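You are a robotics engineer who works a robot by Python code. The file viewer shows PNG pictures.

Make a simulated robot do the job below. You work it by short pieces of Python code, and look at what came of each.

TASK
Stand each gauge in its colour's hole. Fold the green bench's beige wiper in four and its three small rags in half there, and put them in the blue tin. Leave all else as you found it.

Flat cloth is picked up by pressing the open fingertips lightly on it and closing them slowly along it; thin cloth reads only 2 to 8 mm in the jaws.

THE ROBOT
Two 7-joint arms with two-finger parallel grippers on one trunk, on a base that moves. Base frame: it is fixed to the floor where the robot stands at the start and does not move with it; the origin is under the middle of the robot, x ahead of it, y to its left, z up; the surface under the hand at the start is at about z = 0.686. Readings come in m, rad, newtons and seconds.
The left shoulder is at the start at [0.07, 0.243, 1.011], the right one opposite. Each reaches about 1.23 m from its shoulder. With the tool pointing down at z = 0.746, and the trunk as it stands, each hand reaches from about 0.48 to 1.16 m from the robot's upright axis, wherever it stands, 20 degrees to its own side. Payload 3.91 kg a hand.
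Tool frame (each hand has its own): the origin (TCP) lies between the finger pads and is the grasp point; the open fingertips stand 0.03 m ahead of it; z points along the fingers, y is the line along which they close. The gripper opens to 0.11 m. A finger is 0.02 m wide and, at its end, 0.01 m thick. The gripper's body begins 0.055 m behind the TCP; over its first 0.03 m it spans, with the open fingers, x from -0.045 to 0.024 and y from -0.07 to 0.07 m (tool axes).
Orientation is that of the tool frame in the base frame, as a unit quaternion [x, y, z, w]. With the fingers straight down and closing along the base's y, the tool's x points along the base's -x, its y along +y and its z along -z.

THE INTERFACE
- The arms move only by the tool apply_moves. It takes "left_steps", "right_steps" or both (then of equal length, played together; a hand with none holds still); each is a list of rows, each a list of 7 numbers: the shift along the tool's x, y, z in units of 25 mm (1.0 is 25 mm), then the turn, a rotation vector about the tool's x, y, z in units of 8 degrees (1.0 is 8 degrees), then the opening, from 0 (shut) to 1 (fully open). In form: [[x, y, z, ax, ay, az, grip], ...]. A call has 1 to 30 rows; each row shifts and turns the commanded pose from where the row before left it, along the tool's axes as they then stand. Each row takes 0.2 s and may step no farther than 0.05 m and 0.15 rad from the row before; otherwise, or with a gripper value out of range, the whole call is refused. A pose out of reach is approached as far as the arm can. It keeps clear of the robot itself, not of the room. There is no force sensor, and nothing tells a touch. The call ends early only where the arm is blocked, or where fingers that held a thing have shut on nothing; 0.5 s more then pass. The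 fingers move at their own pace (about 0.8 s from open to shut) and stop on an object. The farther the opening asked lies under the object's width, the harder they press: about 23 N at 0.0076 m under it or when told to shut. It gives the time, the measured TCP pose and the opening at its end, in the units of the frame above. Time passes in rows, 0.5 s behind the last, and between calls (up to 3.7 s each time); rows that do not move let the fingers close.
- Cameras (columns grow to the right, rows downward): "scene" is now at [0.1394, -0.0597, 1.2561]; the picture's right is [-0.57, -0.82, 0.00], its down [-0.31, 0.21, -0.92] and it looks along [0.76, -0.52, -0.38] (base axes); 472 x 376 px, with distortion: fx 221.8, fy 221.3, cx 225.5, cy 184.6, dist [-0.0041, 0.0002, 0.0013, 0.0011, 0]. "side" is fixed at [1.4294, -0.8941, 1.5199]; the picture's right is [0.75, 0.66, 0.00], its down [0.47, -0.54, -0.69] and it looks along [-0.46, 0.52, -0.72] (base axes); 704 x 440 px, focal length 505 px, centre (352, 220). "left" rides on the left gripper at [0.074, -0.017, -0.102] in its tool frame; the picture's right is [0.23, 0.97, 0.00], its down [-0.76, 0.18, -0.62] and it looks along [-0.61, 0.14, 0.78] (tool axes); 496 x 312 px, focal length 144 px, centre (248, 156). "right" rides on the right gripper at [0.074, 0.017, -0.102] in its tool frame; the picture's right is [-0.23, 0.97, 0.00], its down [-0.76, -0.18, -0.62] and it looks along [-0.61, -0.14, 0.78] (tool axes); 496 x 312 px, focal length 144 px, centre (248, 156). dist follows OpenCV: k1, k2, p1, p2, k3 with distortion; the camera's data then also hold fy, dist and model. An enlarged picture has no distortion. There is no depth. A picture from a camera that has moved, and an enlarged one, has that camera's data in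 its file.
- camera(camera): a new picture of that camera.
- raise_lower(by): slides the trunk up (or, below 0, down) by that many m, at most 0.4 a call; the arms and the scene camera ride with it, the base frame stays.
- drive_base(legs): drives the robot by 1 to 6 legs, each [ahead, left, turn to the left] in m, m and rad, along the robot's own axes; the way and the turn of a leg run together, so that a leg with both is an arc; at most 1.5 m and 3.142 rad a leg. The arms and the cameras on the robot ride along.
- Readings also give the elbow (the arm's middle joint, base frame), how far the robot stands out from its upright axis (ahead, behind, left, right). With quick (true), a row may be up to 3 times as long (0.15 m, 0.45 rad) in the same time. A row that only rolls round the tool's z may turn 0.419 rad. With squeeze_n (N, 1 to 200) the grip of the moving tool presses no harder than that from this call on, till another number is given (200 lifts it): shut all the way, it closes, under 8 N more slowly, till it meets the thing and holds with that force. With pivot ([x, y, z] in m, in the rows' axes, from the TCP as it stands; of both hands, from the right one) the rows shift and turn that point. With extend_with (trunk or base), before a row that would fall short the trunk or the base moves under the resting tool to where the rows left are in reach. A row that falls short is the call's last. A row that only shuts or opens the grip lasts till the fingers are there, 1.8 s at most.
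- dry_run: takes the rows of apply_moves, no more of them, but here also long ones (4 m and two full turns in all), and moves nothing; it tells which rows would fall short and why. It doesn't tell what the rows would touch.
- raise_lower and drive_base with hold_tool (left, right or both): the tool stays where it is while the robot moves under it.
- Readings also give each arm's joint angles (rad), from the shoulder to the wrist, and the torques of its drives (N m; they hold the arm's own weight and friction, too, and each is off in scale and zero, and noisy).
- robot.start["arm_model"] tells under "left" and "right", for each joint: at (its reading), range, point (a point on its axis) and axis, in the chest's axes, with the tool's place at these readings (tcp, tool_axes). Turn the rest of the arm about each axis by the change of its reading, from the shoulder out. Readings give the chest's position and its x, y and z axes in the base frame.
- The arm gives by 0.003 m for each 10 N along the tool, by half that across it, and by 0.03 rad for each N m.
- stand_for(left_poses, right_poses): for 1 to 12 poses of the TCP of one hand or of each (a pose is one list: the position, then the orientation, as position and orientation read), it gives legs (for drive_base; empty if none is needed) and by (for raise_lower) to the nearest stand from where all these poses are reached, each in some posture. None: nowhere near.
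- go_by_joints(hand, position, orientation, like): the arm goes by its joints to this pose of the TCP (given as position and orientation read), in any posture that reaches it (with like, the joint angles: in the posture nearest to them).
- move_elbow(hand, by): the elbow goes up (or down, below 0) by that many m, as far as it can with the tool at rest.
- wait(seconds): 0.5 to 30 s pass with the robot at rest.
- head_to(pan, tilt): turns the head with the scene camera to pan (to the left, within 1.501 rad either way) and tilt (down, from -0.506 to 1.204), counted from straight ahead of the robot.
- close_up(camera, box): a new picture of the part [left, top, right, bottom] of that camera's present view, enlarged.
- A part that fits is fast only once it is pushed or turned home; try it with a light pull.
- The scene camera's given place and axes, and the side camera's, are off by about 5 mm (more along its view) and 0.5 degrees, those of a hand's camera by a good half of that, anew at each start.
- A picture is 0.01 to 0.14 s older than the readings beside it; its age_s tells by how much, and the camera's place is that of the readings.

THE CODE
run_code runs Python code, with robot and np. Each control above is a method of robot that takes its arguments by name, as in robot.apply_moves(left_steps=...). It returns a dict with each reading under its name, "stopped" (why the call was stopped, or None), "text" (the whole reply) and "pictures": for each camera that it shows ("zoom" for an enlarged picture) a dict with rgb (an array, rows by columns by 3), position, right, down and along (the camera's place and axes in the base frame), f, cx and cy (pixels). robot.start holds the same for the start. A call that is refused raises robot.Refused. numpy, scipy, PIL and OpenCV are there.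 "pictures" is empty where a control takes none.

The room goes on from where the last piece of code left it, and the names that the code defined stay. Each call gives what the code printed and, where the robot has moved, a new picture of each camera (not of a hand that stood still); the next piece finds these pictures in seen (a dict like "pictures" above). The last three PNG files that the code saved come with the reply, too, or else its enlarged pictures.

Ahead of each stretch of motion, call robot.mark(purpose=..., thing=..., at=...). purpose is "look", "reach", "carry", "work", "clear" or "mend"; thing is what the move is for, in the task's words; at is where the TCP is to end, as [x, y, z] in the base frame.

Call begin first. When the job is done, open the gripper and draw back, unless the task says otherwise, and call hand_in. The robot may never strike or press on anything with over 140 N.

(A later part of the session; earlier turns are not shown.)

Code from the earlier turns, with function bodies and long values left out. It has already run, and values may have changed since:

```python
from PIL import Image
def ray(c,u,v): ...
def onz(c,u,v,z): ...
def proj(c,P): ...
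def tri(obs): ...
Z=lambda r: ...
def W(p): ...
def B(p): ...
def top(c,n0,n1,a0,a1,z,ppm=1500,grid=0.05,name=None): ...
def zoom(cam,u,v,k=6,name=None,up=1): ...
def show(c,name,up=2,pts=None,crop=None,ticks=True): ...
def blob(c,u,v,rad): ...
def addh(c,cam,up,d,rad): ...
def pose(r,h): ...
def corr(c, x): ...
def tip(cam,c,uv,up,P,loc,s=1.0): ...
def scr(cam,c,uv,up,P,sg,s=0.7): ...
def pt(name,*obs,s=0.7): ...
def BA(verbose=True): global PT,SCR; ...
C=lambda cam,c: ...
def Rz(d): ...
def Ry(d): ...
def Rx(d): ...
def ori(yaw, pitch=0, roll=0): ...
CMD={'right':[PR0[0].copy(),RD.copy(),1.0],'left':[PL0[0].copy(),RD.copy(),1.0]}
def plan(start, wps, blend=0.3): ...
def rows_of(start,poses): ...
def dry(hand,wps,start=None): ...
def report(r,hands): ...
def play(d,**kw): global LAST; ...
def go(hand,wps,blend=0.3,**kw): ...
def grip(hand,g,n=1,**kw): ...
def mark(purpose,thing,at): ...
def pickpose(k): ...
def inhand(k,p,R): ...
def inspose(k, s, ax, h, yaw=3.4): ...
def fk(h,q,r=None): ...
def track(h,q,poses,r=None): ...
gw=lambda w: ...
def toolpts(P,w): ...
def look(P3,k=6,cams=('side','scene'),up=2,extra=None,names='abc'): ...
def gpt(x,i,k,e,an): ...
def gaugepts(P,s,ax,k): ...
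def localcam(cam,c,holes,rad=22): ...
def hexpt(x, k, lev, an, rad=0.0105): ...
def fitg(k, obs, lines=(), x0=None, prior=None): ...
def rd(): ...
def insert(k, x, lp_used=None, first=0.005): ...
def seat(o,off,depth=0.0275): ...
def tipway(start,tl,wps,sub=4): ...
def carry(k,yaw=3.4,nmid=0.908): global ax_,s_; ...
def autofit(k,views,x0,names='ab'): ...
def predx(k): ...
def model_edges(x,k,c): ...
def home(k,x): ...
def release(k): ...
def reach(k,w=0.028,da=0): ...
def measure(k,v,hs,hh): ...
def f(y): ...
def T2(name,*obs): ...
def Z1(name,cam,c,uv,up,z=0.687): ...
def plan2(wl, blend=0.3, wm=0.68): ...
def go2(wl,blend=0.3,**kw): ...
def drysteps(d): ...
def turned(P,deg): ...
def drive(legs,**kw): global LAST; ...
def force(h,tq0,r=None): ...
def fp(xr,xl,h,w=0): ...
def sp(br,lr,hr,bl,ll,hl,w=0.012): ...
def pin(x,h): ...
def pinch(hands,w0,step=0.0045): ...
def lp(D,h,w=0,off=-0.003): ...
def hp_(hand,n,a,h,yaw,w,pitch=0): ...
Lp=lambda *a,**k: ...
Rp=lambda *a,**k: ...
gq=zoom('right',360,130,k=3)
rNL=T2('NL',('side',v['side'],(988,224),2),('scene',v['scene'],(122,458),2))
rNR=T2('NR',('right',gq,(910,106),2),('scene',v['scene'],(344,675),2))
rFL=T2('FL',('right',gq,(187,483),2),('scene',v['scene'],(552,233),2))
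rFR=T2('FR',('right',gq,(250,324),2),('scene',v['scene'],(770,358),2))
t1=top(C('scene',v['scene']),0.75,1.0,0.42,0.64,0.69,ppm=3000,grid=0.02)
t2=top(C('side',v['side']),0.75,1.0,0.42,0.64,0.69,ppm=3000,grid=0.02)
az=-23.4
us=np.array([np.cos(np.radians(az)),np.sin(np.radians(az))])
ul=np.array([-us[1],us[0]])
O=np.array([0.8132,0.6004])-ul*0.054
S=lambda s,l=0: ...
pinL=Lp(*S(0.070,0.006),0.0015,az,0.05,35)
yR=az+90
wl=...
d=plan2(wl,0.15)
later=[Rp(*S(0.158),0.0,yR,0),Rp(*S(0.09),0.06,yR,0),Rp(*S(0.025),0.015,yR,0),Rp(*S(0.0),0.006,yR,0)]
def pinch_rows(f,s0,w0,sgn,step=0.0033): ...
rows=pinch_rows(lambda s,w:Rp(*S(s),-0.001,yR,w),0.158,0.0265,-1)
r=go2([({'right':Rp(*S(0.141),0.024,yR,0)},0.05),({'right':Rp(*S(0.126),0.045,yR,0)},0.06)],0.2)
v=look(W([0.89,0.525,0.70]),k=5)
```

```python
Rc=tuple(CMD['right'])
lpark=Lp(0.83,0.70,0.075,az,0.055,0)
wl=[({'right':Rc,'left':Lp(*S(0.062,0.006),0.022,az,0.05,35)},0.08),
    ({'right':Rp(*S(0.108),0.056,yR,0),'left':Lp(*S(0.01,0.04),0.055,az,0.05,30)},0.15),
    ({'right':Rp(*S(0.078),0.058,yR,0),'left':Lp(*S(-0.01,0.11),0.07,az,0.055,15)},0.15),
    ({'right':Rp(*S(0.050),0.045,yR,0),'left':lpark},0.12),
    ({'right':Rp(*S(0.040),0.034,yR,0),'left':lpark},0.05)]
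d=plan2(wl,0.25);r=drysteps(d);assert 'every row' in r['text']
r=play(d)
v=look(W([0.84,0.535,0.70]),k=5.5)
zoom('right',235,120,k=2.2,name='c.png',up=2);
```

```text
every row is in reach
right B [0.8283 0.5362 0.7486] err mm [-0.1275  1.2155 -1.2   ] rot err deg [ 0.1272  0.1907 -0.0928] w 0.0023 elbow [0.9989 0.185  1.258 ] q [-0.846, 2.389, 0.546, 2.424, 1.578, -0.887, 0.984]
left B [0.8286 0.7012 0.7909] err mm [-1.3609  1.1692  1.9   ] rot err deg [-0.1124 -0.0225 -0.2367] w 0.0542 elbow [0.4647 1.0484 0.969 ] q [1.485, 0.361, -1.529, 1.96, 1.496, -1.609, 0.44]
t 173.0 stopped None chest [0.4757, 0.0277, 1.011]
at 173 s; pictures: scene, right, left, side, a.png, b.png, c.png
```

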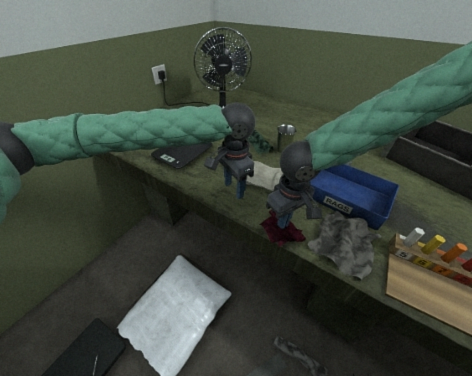

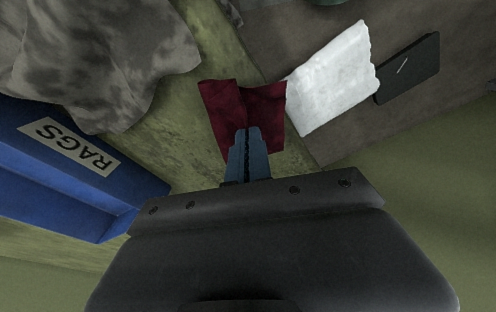

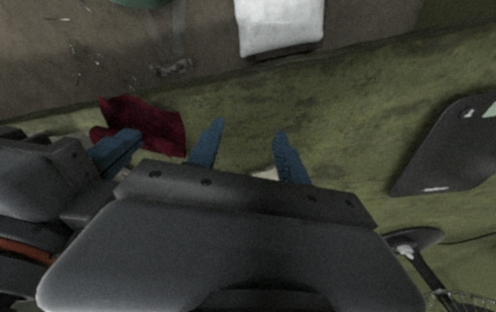

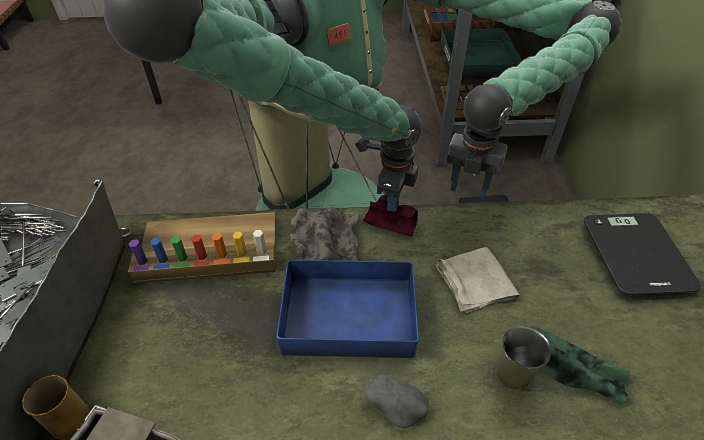

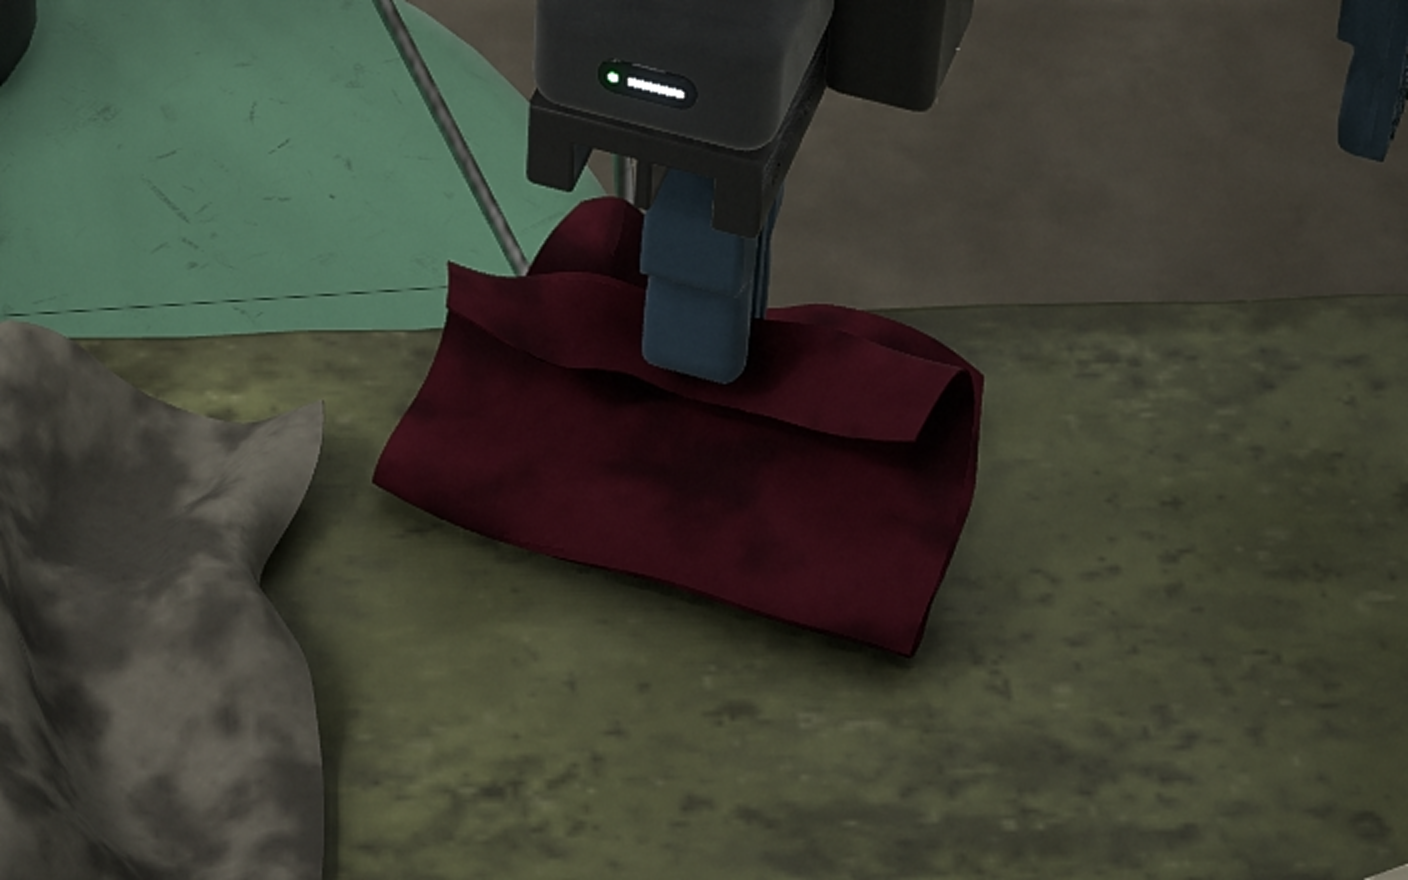

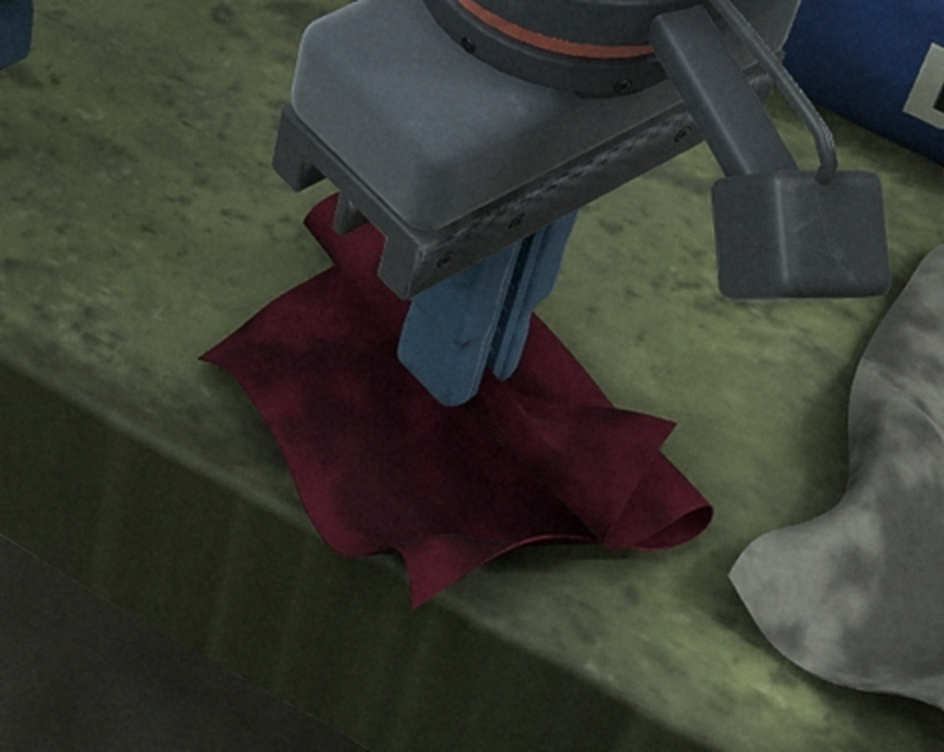

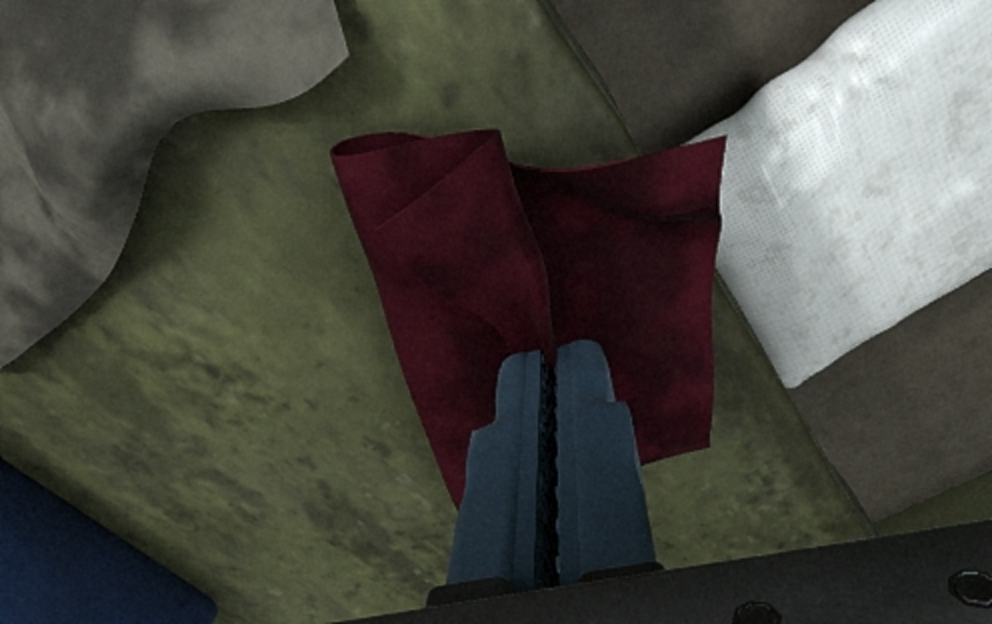

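```python
def SL(nm,P): print('   ',nm,'s',((P[:2]-O)@us).round(4),'l',((P[:2]-O)@ul).round(4),'h',(P[2]-.686).round(4))
SL('crR',T2('crR',('side',v['side'],(373,482),2),('scene',v['scene'],(713,510),2)))
SL('crL',Z1('crL','side',v['side'],(911,656),2,0.692))
SL('NL',T2('NL',('side',v['side'],(985,377),2),('scene',v['scene'],(198,358),2)))
SL('NR',Z1('NR','scene',v['scene'],(412,609),2,0.7036))
SL('FLtip',T2('FLtip',('side',v['side'],(915,441),2),('scene',v['scene'],(335,195),2)))
SL('FRtip',T2('FRtip',('side',v['side'],(447,312),2),('scene',v['scene'],(677,423),2)))
```

```text
crR [0.842  0.4676 0.6943] 0.6
    crR s 0.0792 l -0.0565 h 0.0083
crL [0.8936 0.5725 0.692 ]
    crL s 0.0848 l 0.0603 h 0.006
NL [0.8124 0.5993 0.6893] 0.1
    NL s -0.0003 l 0.0526 h 0.0033
NR [0.7657 0.5171 0.7036]
    NR s -0.0105 l -0.0413 h 0.0176
FLtip [0.8588 0.581  0.7199] 5.6
    FLtip s 0.0495 l 0.0543 h 0.0339
FRtip [0.8309 0.4824 0.732 ] 0.3
    FRtip s 0.0631 l -0.0472 h 0.046
at 173 s; pictures: none, as the robot has not moved
```

```python
r=go2([({'right':Rp(*S(0.032),0.022,yR,0)},0.04),({'right':Rp(*S(0.029),0.014,yR,0)},0.03)],0.15)
rpark=Rp(0.93,0.35,0.13,yR+10,0.03)
mark('clear','red rag',rpark[0])
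r=play({'right':[Rp(*S(0.029),0.0142,yR,0.034)]})
Lc=tuple(CMD['left'])
wl=[({'right':Rp(*S(0.028),0.055,yR,0.034),'left':Lc},0.08),({'right':Rp(0.87,0.45,0.11,yR+5,0.03),'left':Lp(0.84,0.67,0.075,az,0.055)},0.18),({'right':rpark,'left':Lp(*S(0.066,0.003),0.06,az,0.055)},0.16)]
d=plan2(wl,0.3);r=drysteps(d);assert 'every row' in r['text']
r=play(d)
v=look(W([0.84,0.535,0.70]),k=5.5)
zoom('left',245,90,k=2.2,name='c.png',up=2);
```

```text
right B [0.8183 0.5406 0.7289] err mm [-0.0811  1.2683 -0.9   ] rot err deg [ 0.1272  0.1907 -0.0928] w 0.0023 elbow [1.0042 0.2078 1.25  ] q [-0.892, 2.423, 0.55, 2.426, 1.524, -0.862, 1.047]
t 174.2 stopped None chest [0.4759, 0.0278, 1.011]
right B [0.8183 0.5403 0.7293] err mm [-0.0762  0.9855 -0.7   ] rot err deg [ 0.1272  0.1907 -0.0928] w 0.0344 elbow [1.0042 0.2078 1.25  ] q [-0.892, 2.421, 0.55, 2.426, 1.525, -0.86, 1.045]
t 175.0 stopped None chest [0.4758, 0.0279, 1.011]
every row is in reach
right B [0.9299 0.3508 0.8449] err mm [-0.1251  0.8142 -0.9   ] rot err deg [ 0.201  -0.11   -0.1099] w 0.0302 elbow [ 0.9014 -0.1476  1.095 ] q [0.093, 1.728, -0.087, 2.454, 1.665, -1.449, 0.272]
left B [0.8521 0.5285 0.7766] err mm [-1.4261  1.1404  2.6   ] rot err deg [-0.1124 -0.0225 -0.2367] w 0.0542 elbow [0.581  0.9529 0.953 ] q [1.463, 0.084, -1.553, 1.922, 1.468, -1.611, 0.679]
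t 178.1 stopped None chest [0.4733, 0.0249, 1.0101]
at 178 s; pictures: scene, right, left, side, a.png, b.png, c.png
```

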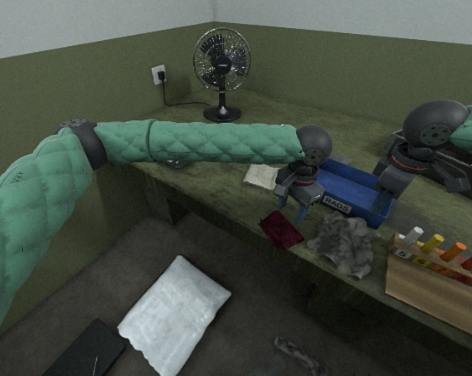

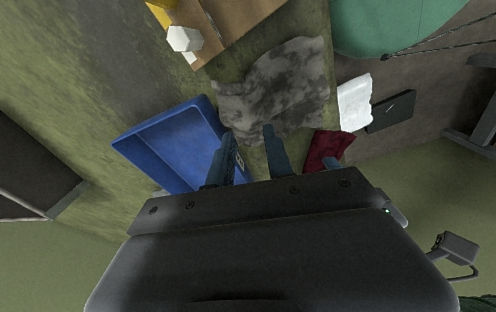

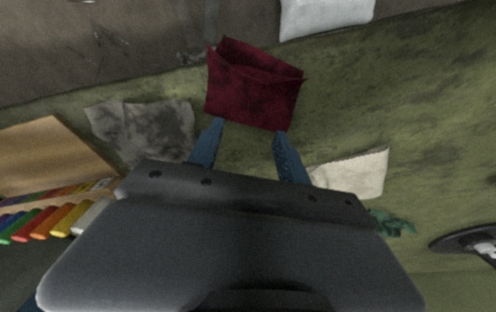

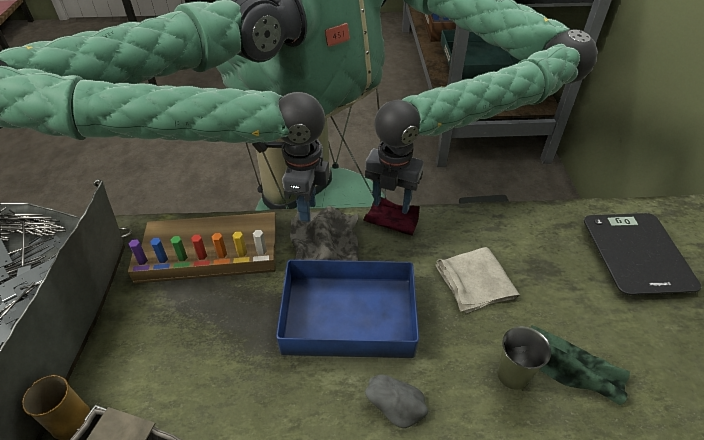

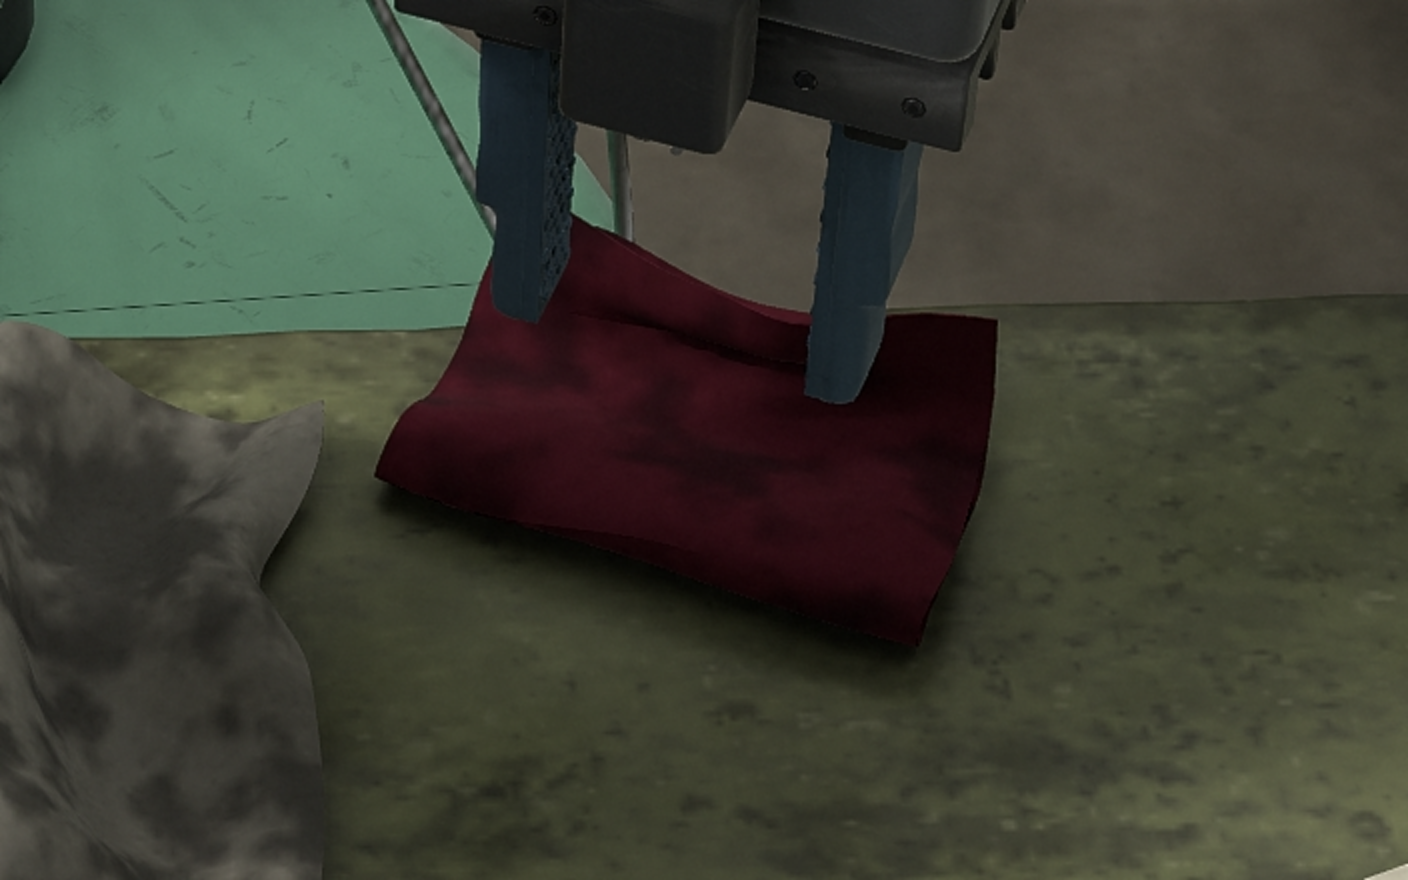

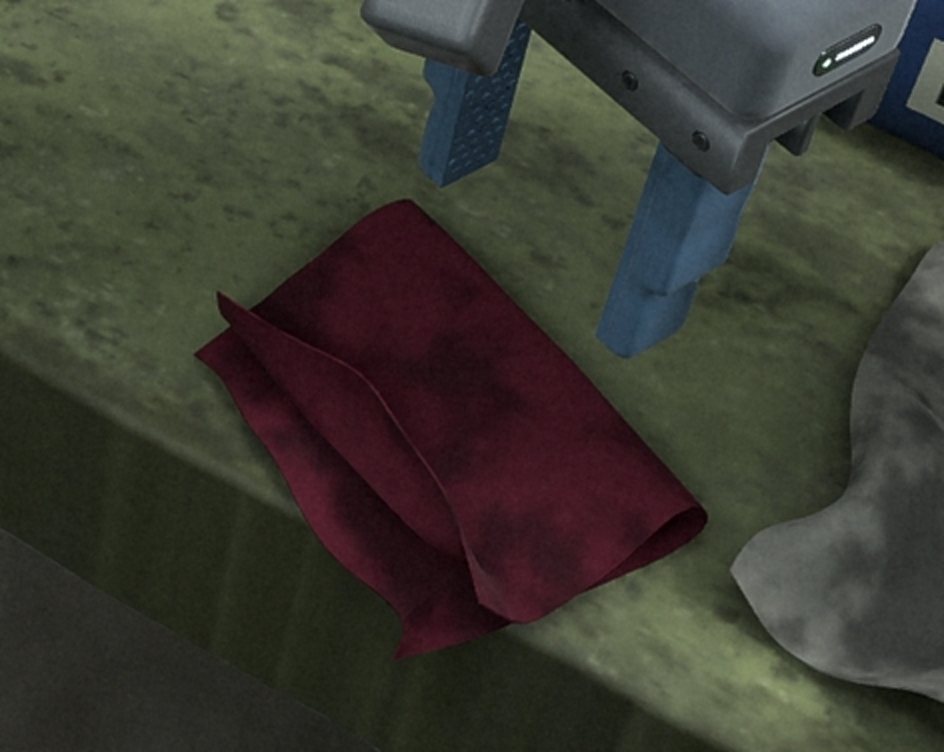

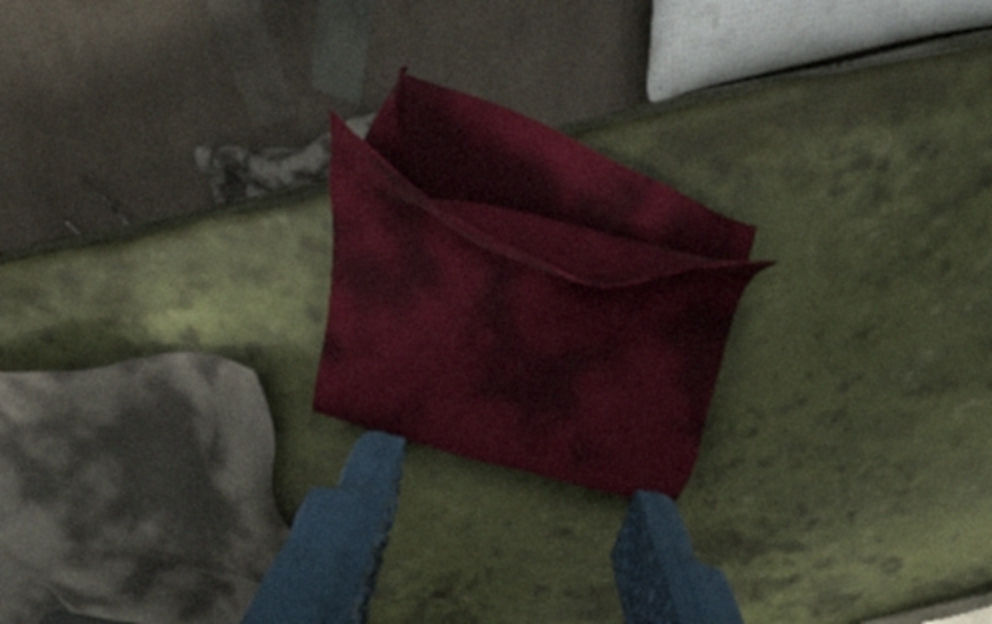

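```python
SL('FLtip',T2('FLtip',('side',v['side'],(998,320),2),('scene',v['scene'],(217,291),2)))
SL('lipbase',Z1('lb','scene',v['scene'],(365,480),2,0.695));SL('liptop',Z1('lt','scene',v['scene'],(360,372),2,0.712));SL('NL',Z1('NL','scene',v['scene'],(194,354),2,0.689))
l0=0.007
wl=[({'left':Lp(*S(0.048,l0),0.03,az,0.042)},0.08),({'left':Lp(*S(0.044,l0),0.019,az,0.042)},0.05),({'left':Lp(*S(0.022,l0),0.016,az,0.042)},0.04),({'left':Lp(*S(0.011,l0),0.009,az,0.042)},0.03),({'left':Lp(*S(0.012,l0),0.003,az,0.042)},0.03)]
mark('work','red rag',wl[-1][0]['left'][0])
r=go2(wl,0.15)
mark('clear','red rag',Lp(0.9,0.62,0.12,az,0.03)[0])
r=go2([({'left':Lp(*S(0.012,l0),0.03,az,0.042)},0.08),({'left':Lp(0.9,0.62,0.12,az,0.03)},0.18)],0.25)
v=look(W([0.84,0.535,0.70]),k=5.5)
```

```text
FLtip [0.8173 0.5994 0.7111] 0.3
    FLtip s 0.0041 l 0.0547 h 0.0251
lb [0.7972 0.544  0.695 ]
    lipbase s 0.0077 l -0.0041 h 0.009
lt [0.8143 0.5565 0.712 ]
    liptop s 0.0185 l 0.0142 h 0.026
NL [0.8117 0.6011 0.689 ]
    NL s -0.0017 l 0.054 h 0.003
left B [0.8042 0.5536 0.7195] err mm [-1.3485  1.1422  2.5   ] rot err deg [ 0.1573 -0.2023 -0.2367] w 0.0412 elbow [0.5437 0.9833 0.923 ] q [1.412, 0.171, -1.627, 2.025, 1.382, -1.566, 0.703]
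t 180.6 stopped None chest [0.4735, 0.0255, 1.0102]
left B [0.8989 0.621  0.8361] err mm [-1.1495  0.9944  2.1   ] rot err deg [-0.0225  0.1124 -0.2367] w 0.0302 elbow [0.5514 0.9856 0.997 ] q [1.539, 0.166, -1.497, 1.81, 1.55, -1.641, 0.487]
t 182.2 stopped None chest [0.4739, 0.0253, 1.0102]
at 182 s; pictures: scene, left, side, a.png, b.png
```

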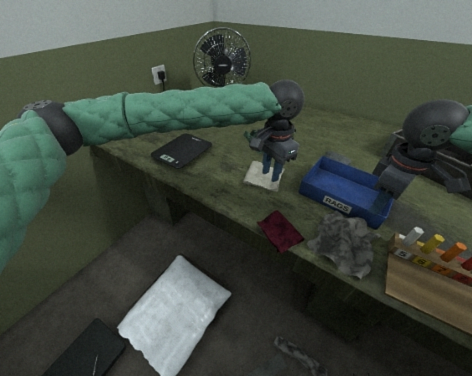

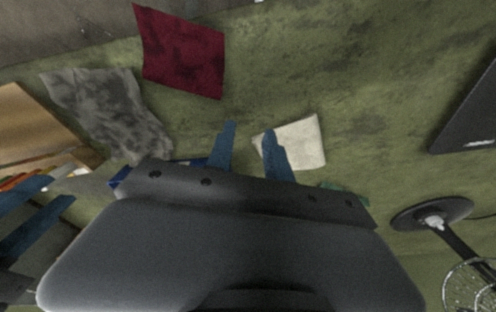

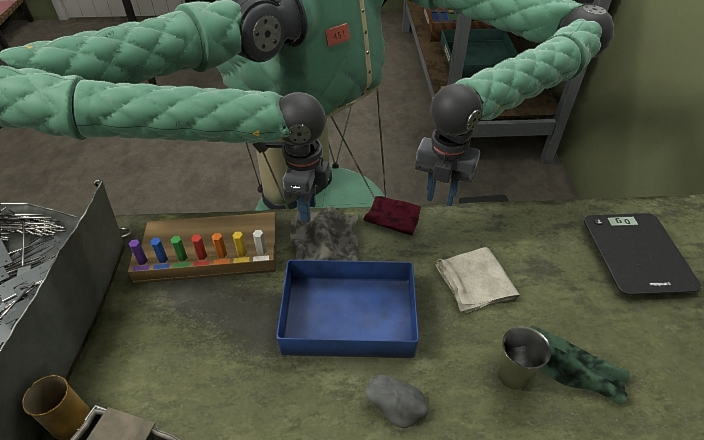

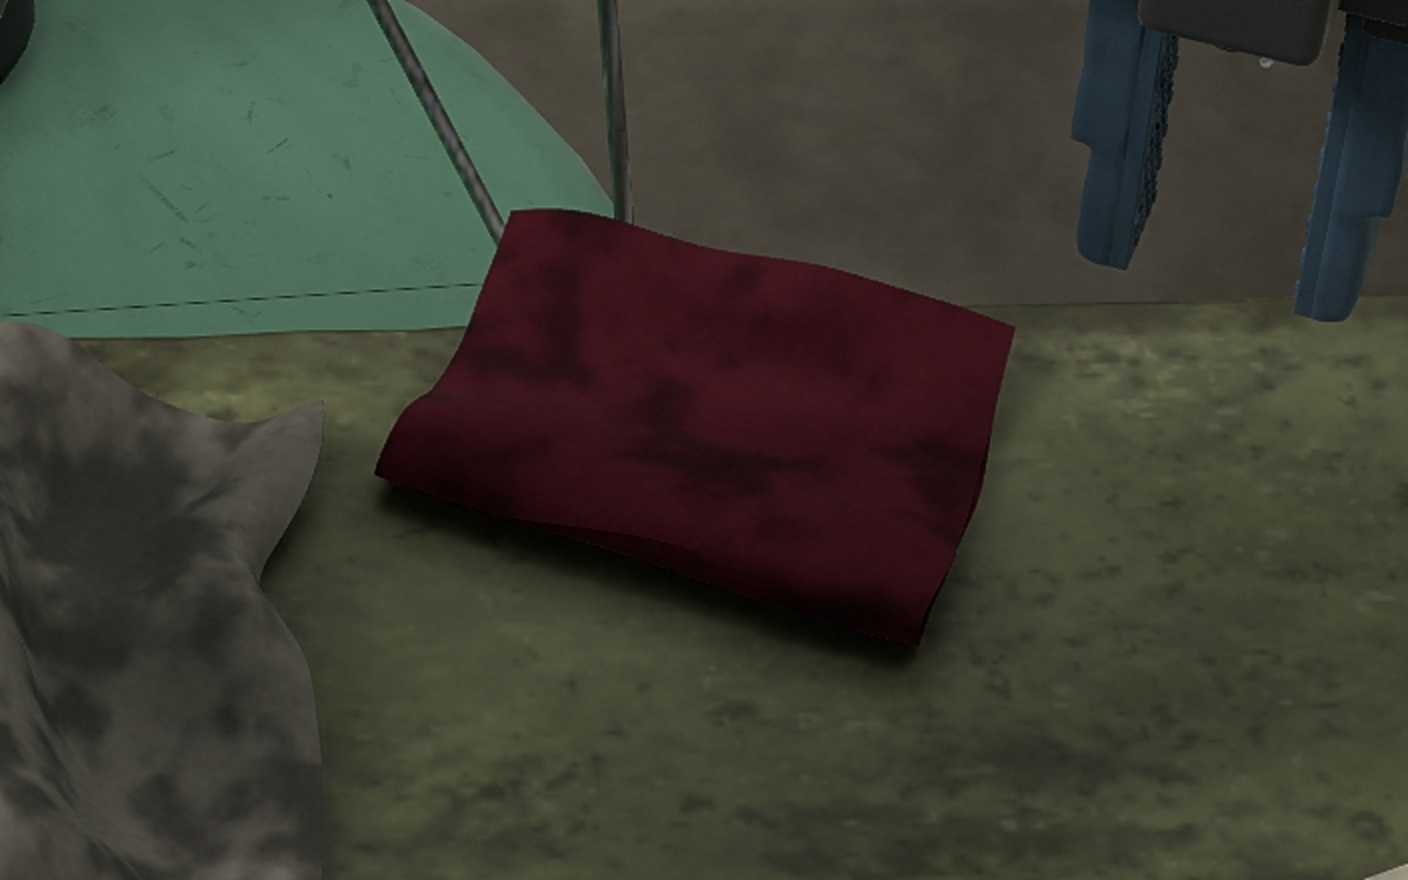

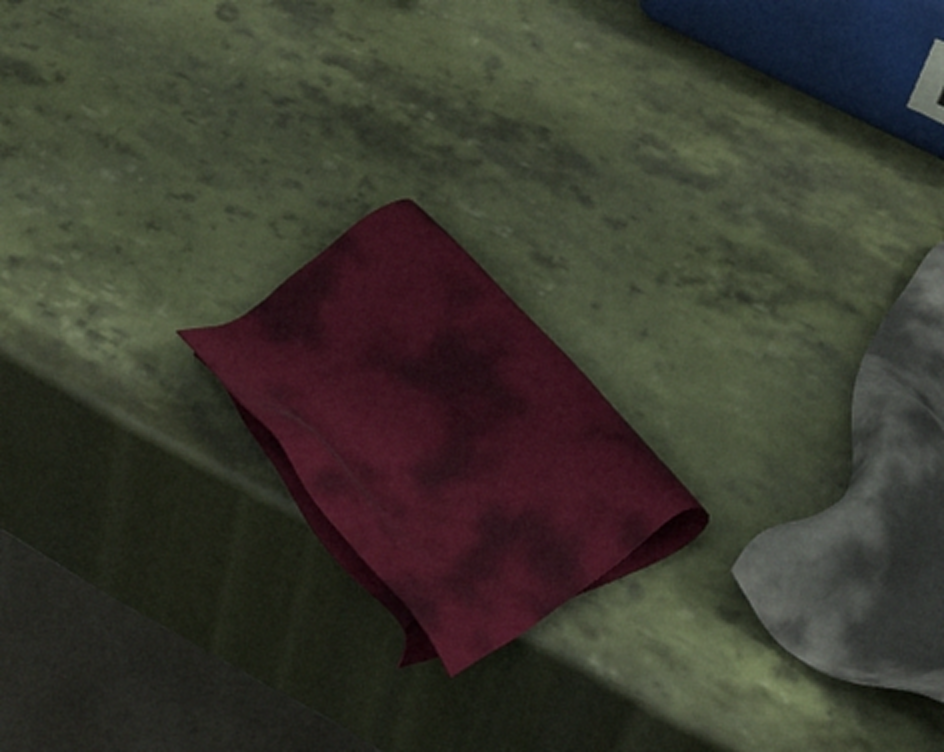

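```python
pathR=[tuple(CMD['right']),Rp(0.83,0.32,0.05,90,.03),Rp(0.82,0.32,0,90,.03),Rp(0.89,0.32,0.06,90,.03),Rp(0.96,0.315,0.003,90,.03),Rp(0.96,0.33,0.1,90,.03)]
pathL=[tuple(CMD['left']),Lp(0.84,0.455,0.05,-90,.03),Lp(0.83,0.455,0,-90,.03),Lp(0.90,0.455,0.06,-90,.03),Lp(0.97,0.445,0.003,-90,.03),Lp(0.97,0.46,0.1,-90,.03)]
pathG=[tuple(CMD['left']),Lp(1.21,0.825,0.05,55,.03),Lp(1.21,0.825,0,55,.03),Lp(1.20,0.90,0,55,.03),Lp(1.21,0.92,0.0,-35,.03),Lp(1.21,0.92,0.06,-35,.03)]
for deg in (-22,-26,-30):
    print(deg);drysteps({'right':[turned(P,deg) for P in pathR],'left':[turned(P,deg) for P in pathL]});drysteps({'left':[turned(P,deg) for P in pathG]})
```

```text
-22
every row is in reach
every row is in reach
-26
every row is in reach
every row is in reach
-30
every row is in reach
every row is in reach
at 182 s; pictures: scene, side
```

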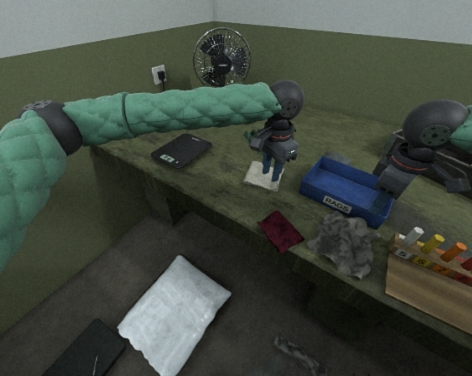

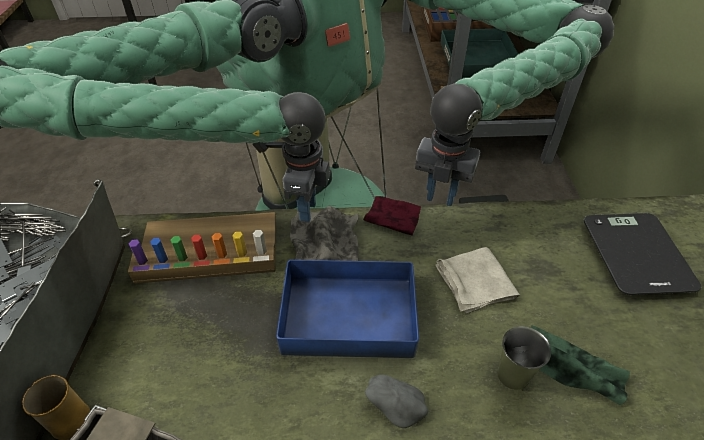

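```python
gG=zoom('right',275,95,k=2.6)
mark('reach','grey rag',W([0.956,0.375,0.836]))
drive([[0,0,np.radians(-22)]])
v=look(W([0.89,0.385,0.70]),k=4.5)
t1=top(C('scene',v['scene']),0.77,1.02,0.26,0.50,0.70,ppm=2800,grid=0.02);t2=top(C('right',gG),0.77,1.02,0.26,0.50,0.70,ppm=2800,grid=0.02)
Image.fromarray(np.clip(np.hstack([t1,t2]).astype(float)*1.6,0,255).astype(np.uint8)).save('c.png')
```

```text
base [0.3038 0.356  0.    ] 19.987716101060624 None [0.8794 0.1107 0.8452] [0.9547 0.3712 0.8366]
at 184 s; pictures: scene, right, left, side, a.png, b.png, c.png
```

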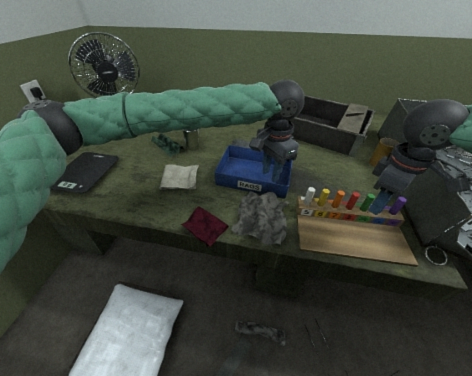

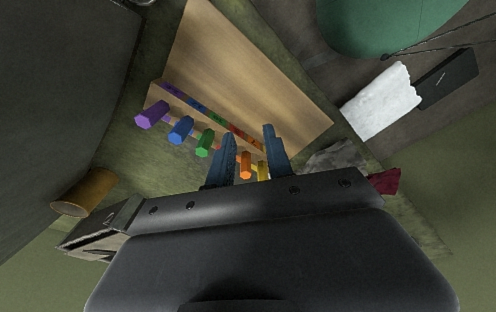

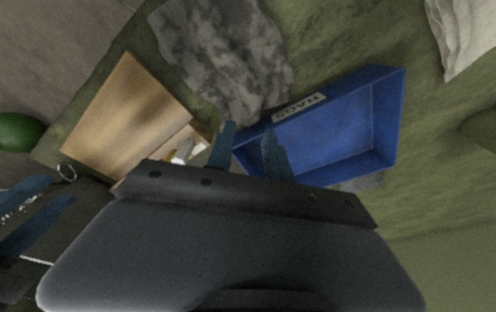

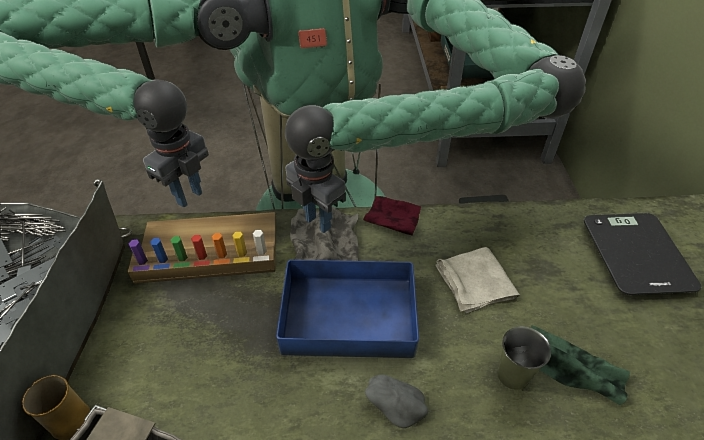

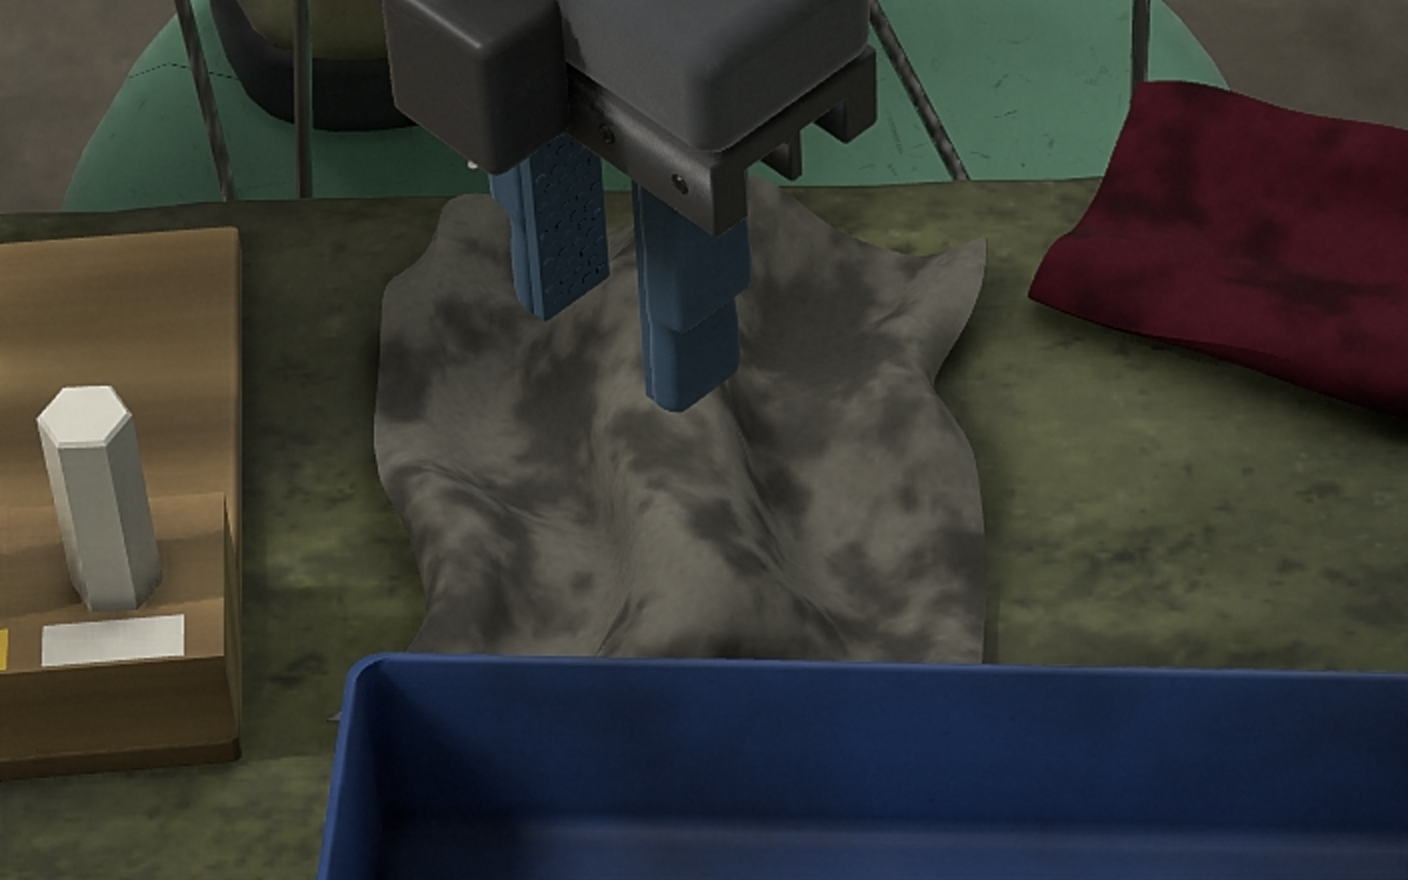

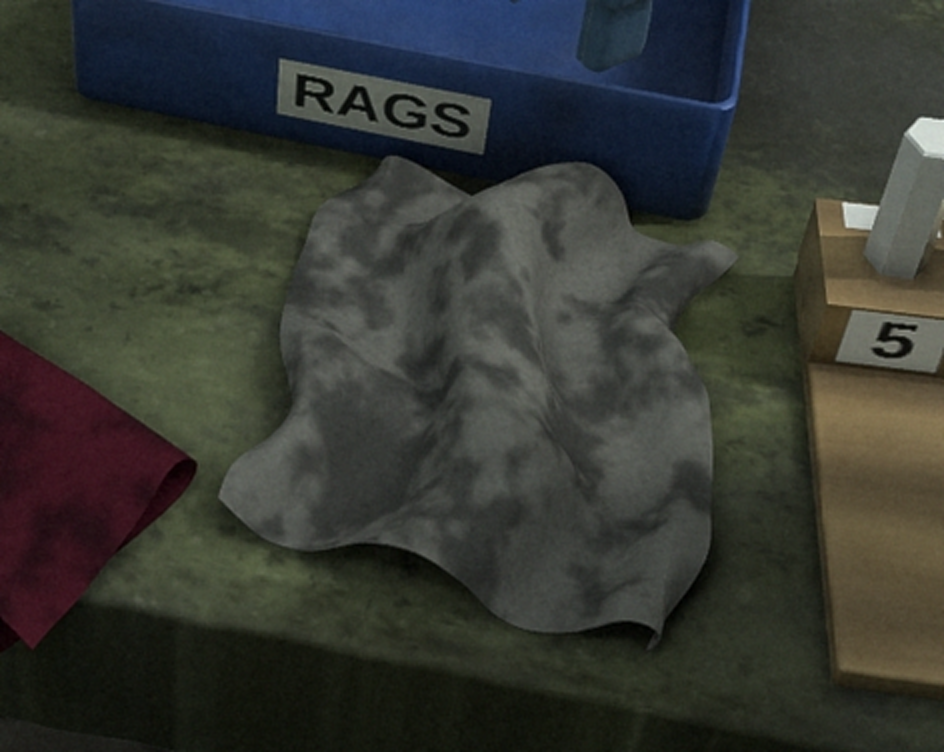

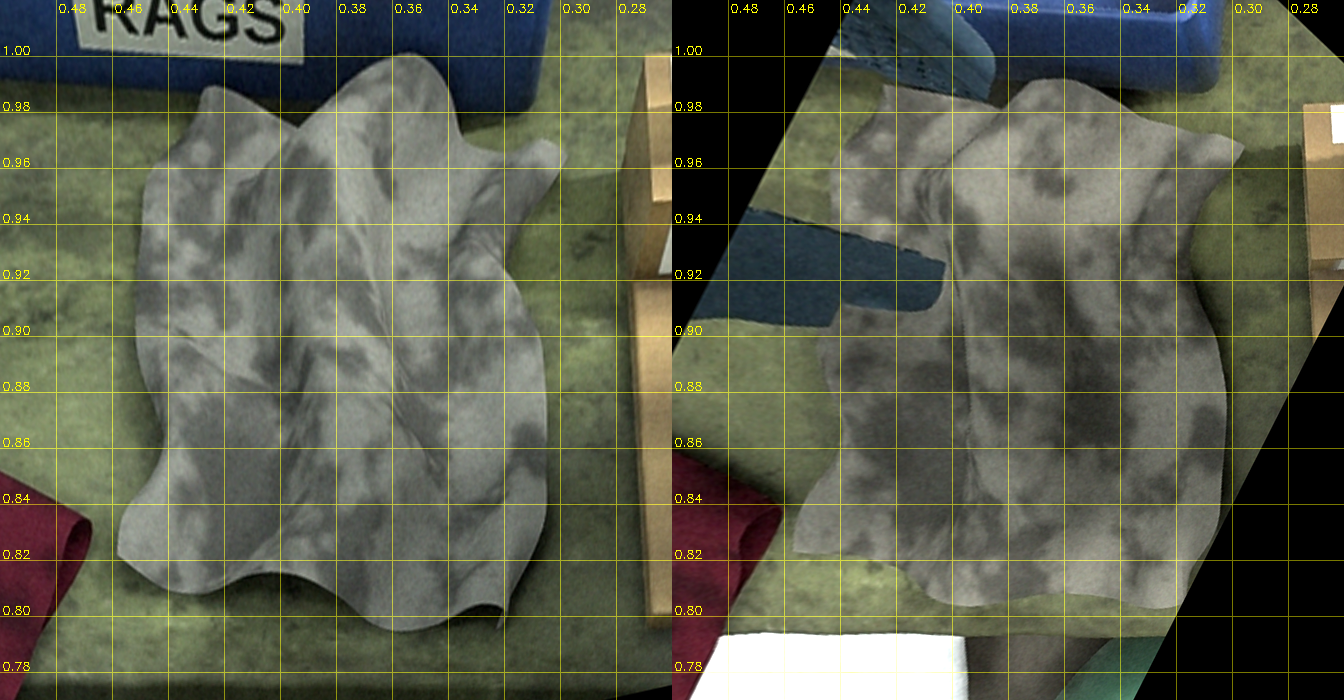

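```python
print({h:(B(CMD[h][0]),CMD[h][2]) for h in CMD})
for cam in ['scene','side']:
    r=robot.camera(camera=cam)
```

```text
{'right': (array([0.8794, 0.1107, 0.8452]), 0.2727272727272727), 'left': (array([0.9547, 0.3712, 0.8366]), 0.2727272727272727)}
at 184 s; pictures: none, as the robot has not moved
```

```python
v=look(W([0.93,0.42,0.69]),k=3)
base={cam:robot.camera(camera=cam)['pictures'][cam] for cam in ['side','scene','left']}
Image.fromarray(base['left']['rgb']).resize((992,624),Image.LANCZOS).save('c.png')
```

```text
at 184 s; pictures: a.png, b.png, c.png
```

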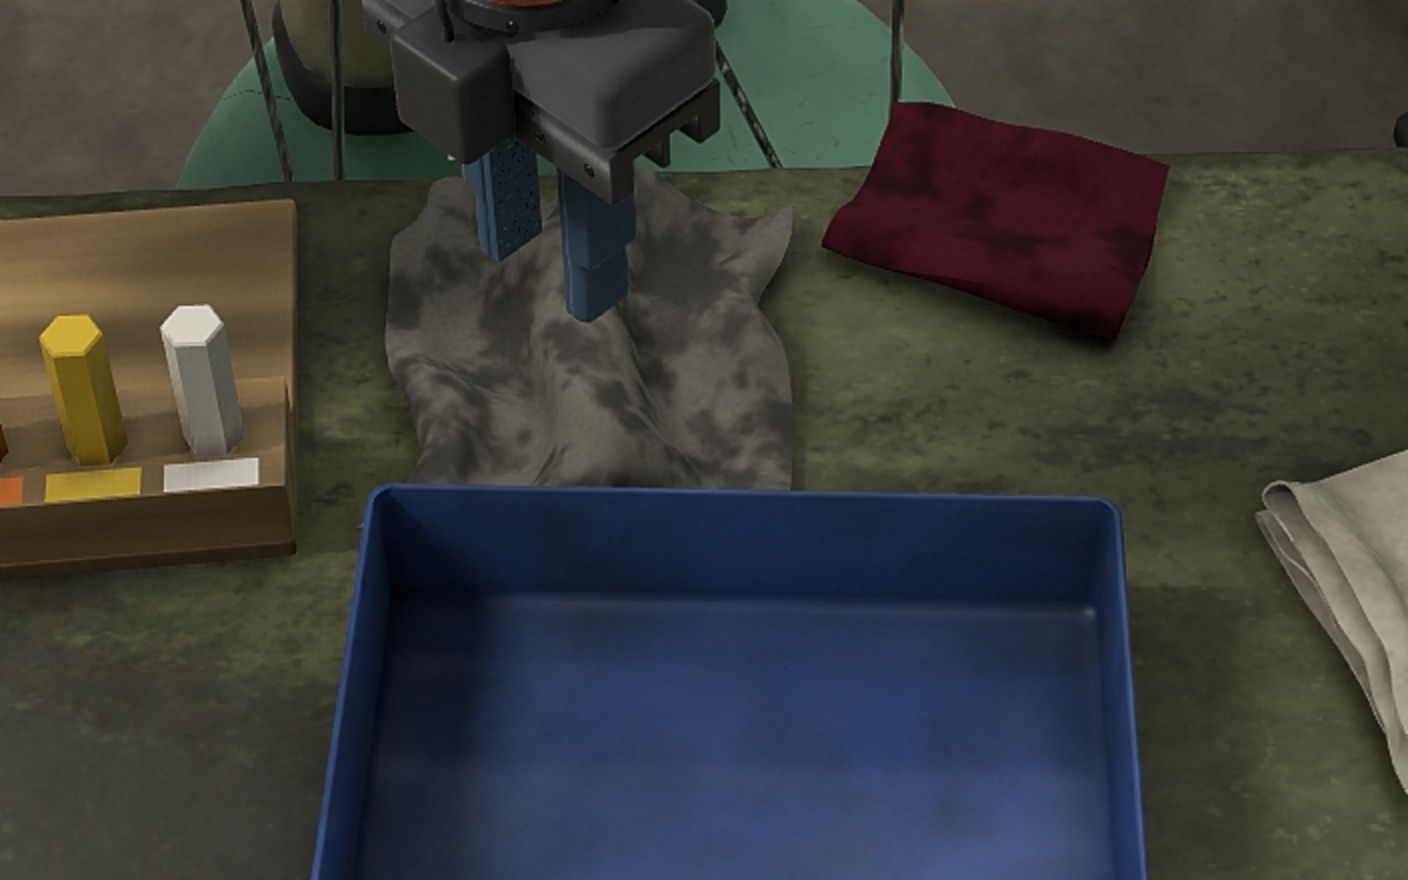

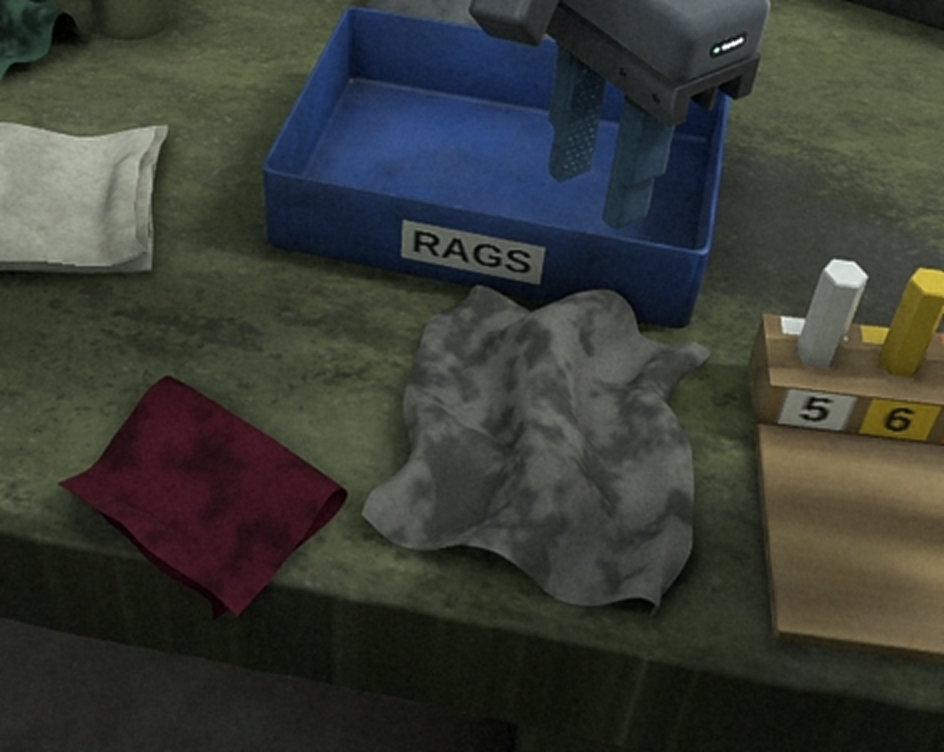

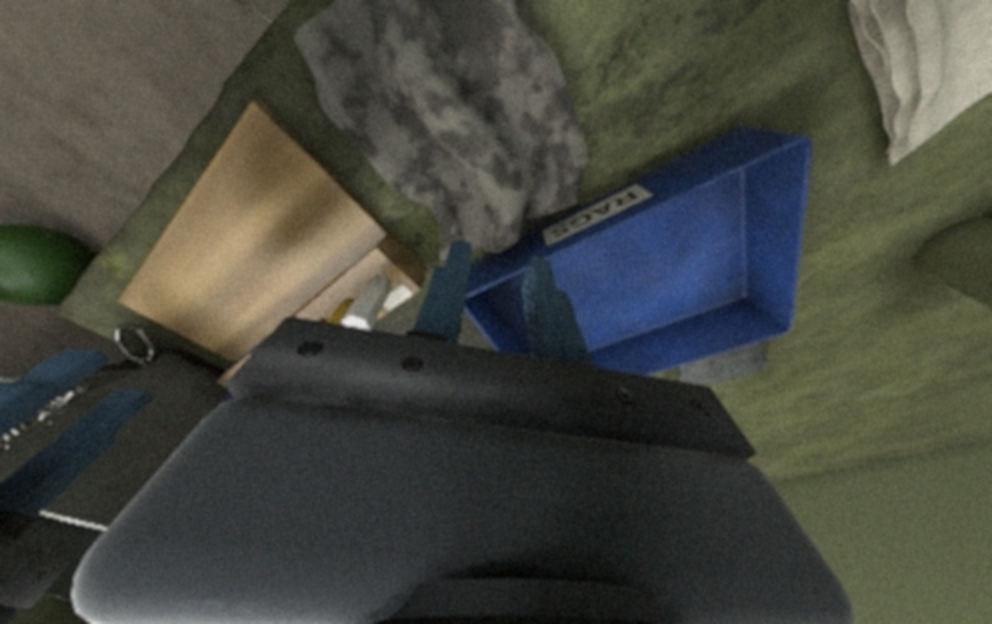

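```python
v=look(W([0.89,0.385,0.69]),k=4)
ims=[top(C(cam,v[cam]),0.76,1.02,0.25,0.51,0.692,2600,0.05) for cam in ['scene','side']]
Image.fromarray(np.clip(np.hstack(ims)*1.5,0,255).astype(np.uint8)).save('c.png')
```

```text
at 184 s; pictures: a.png, b.png, c.png
```

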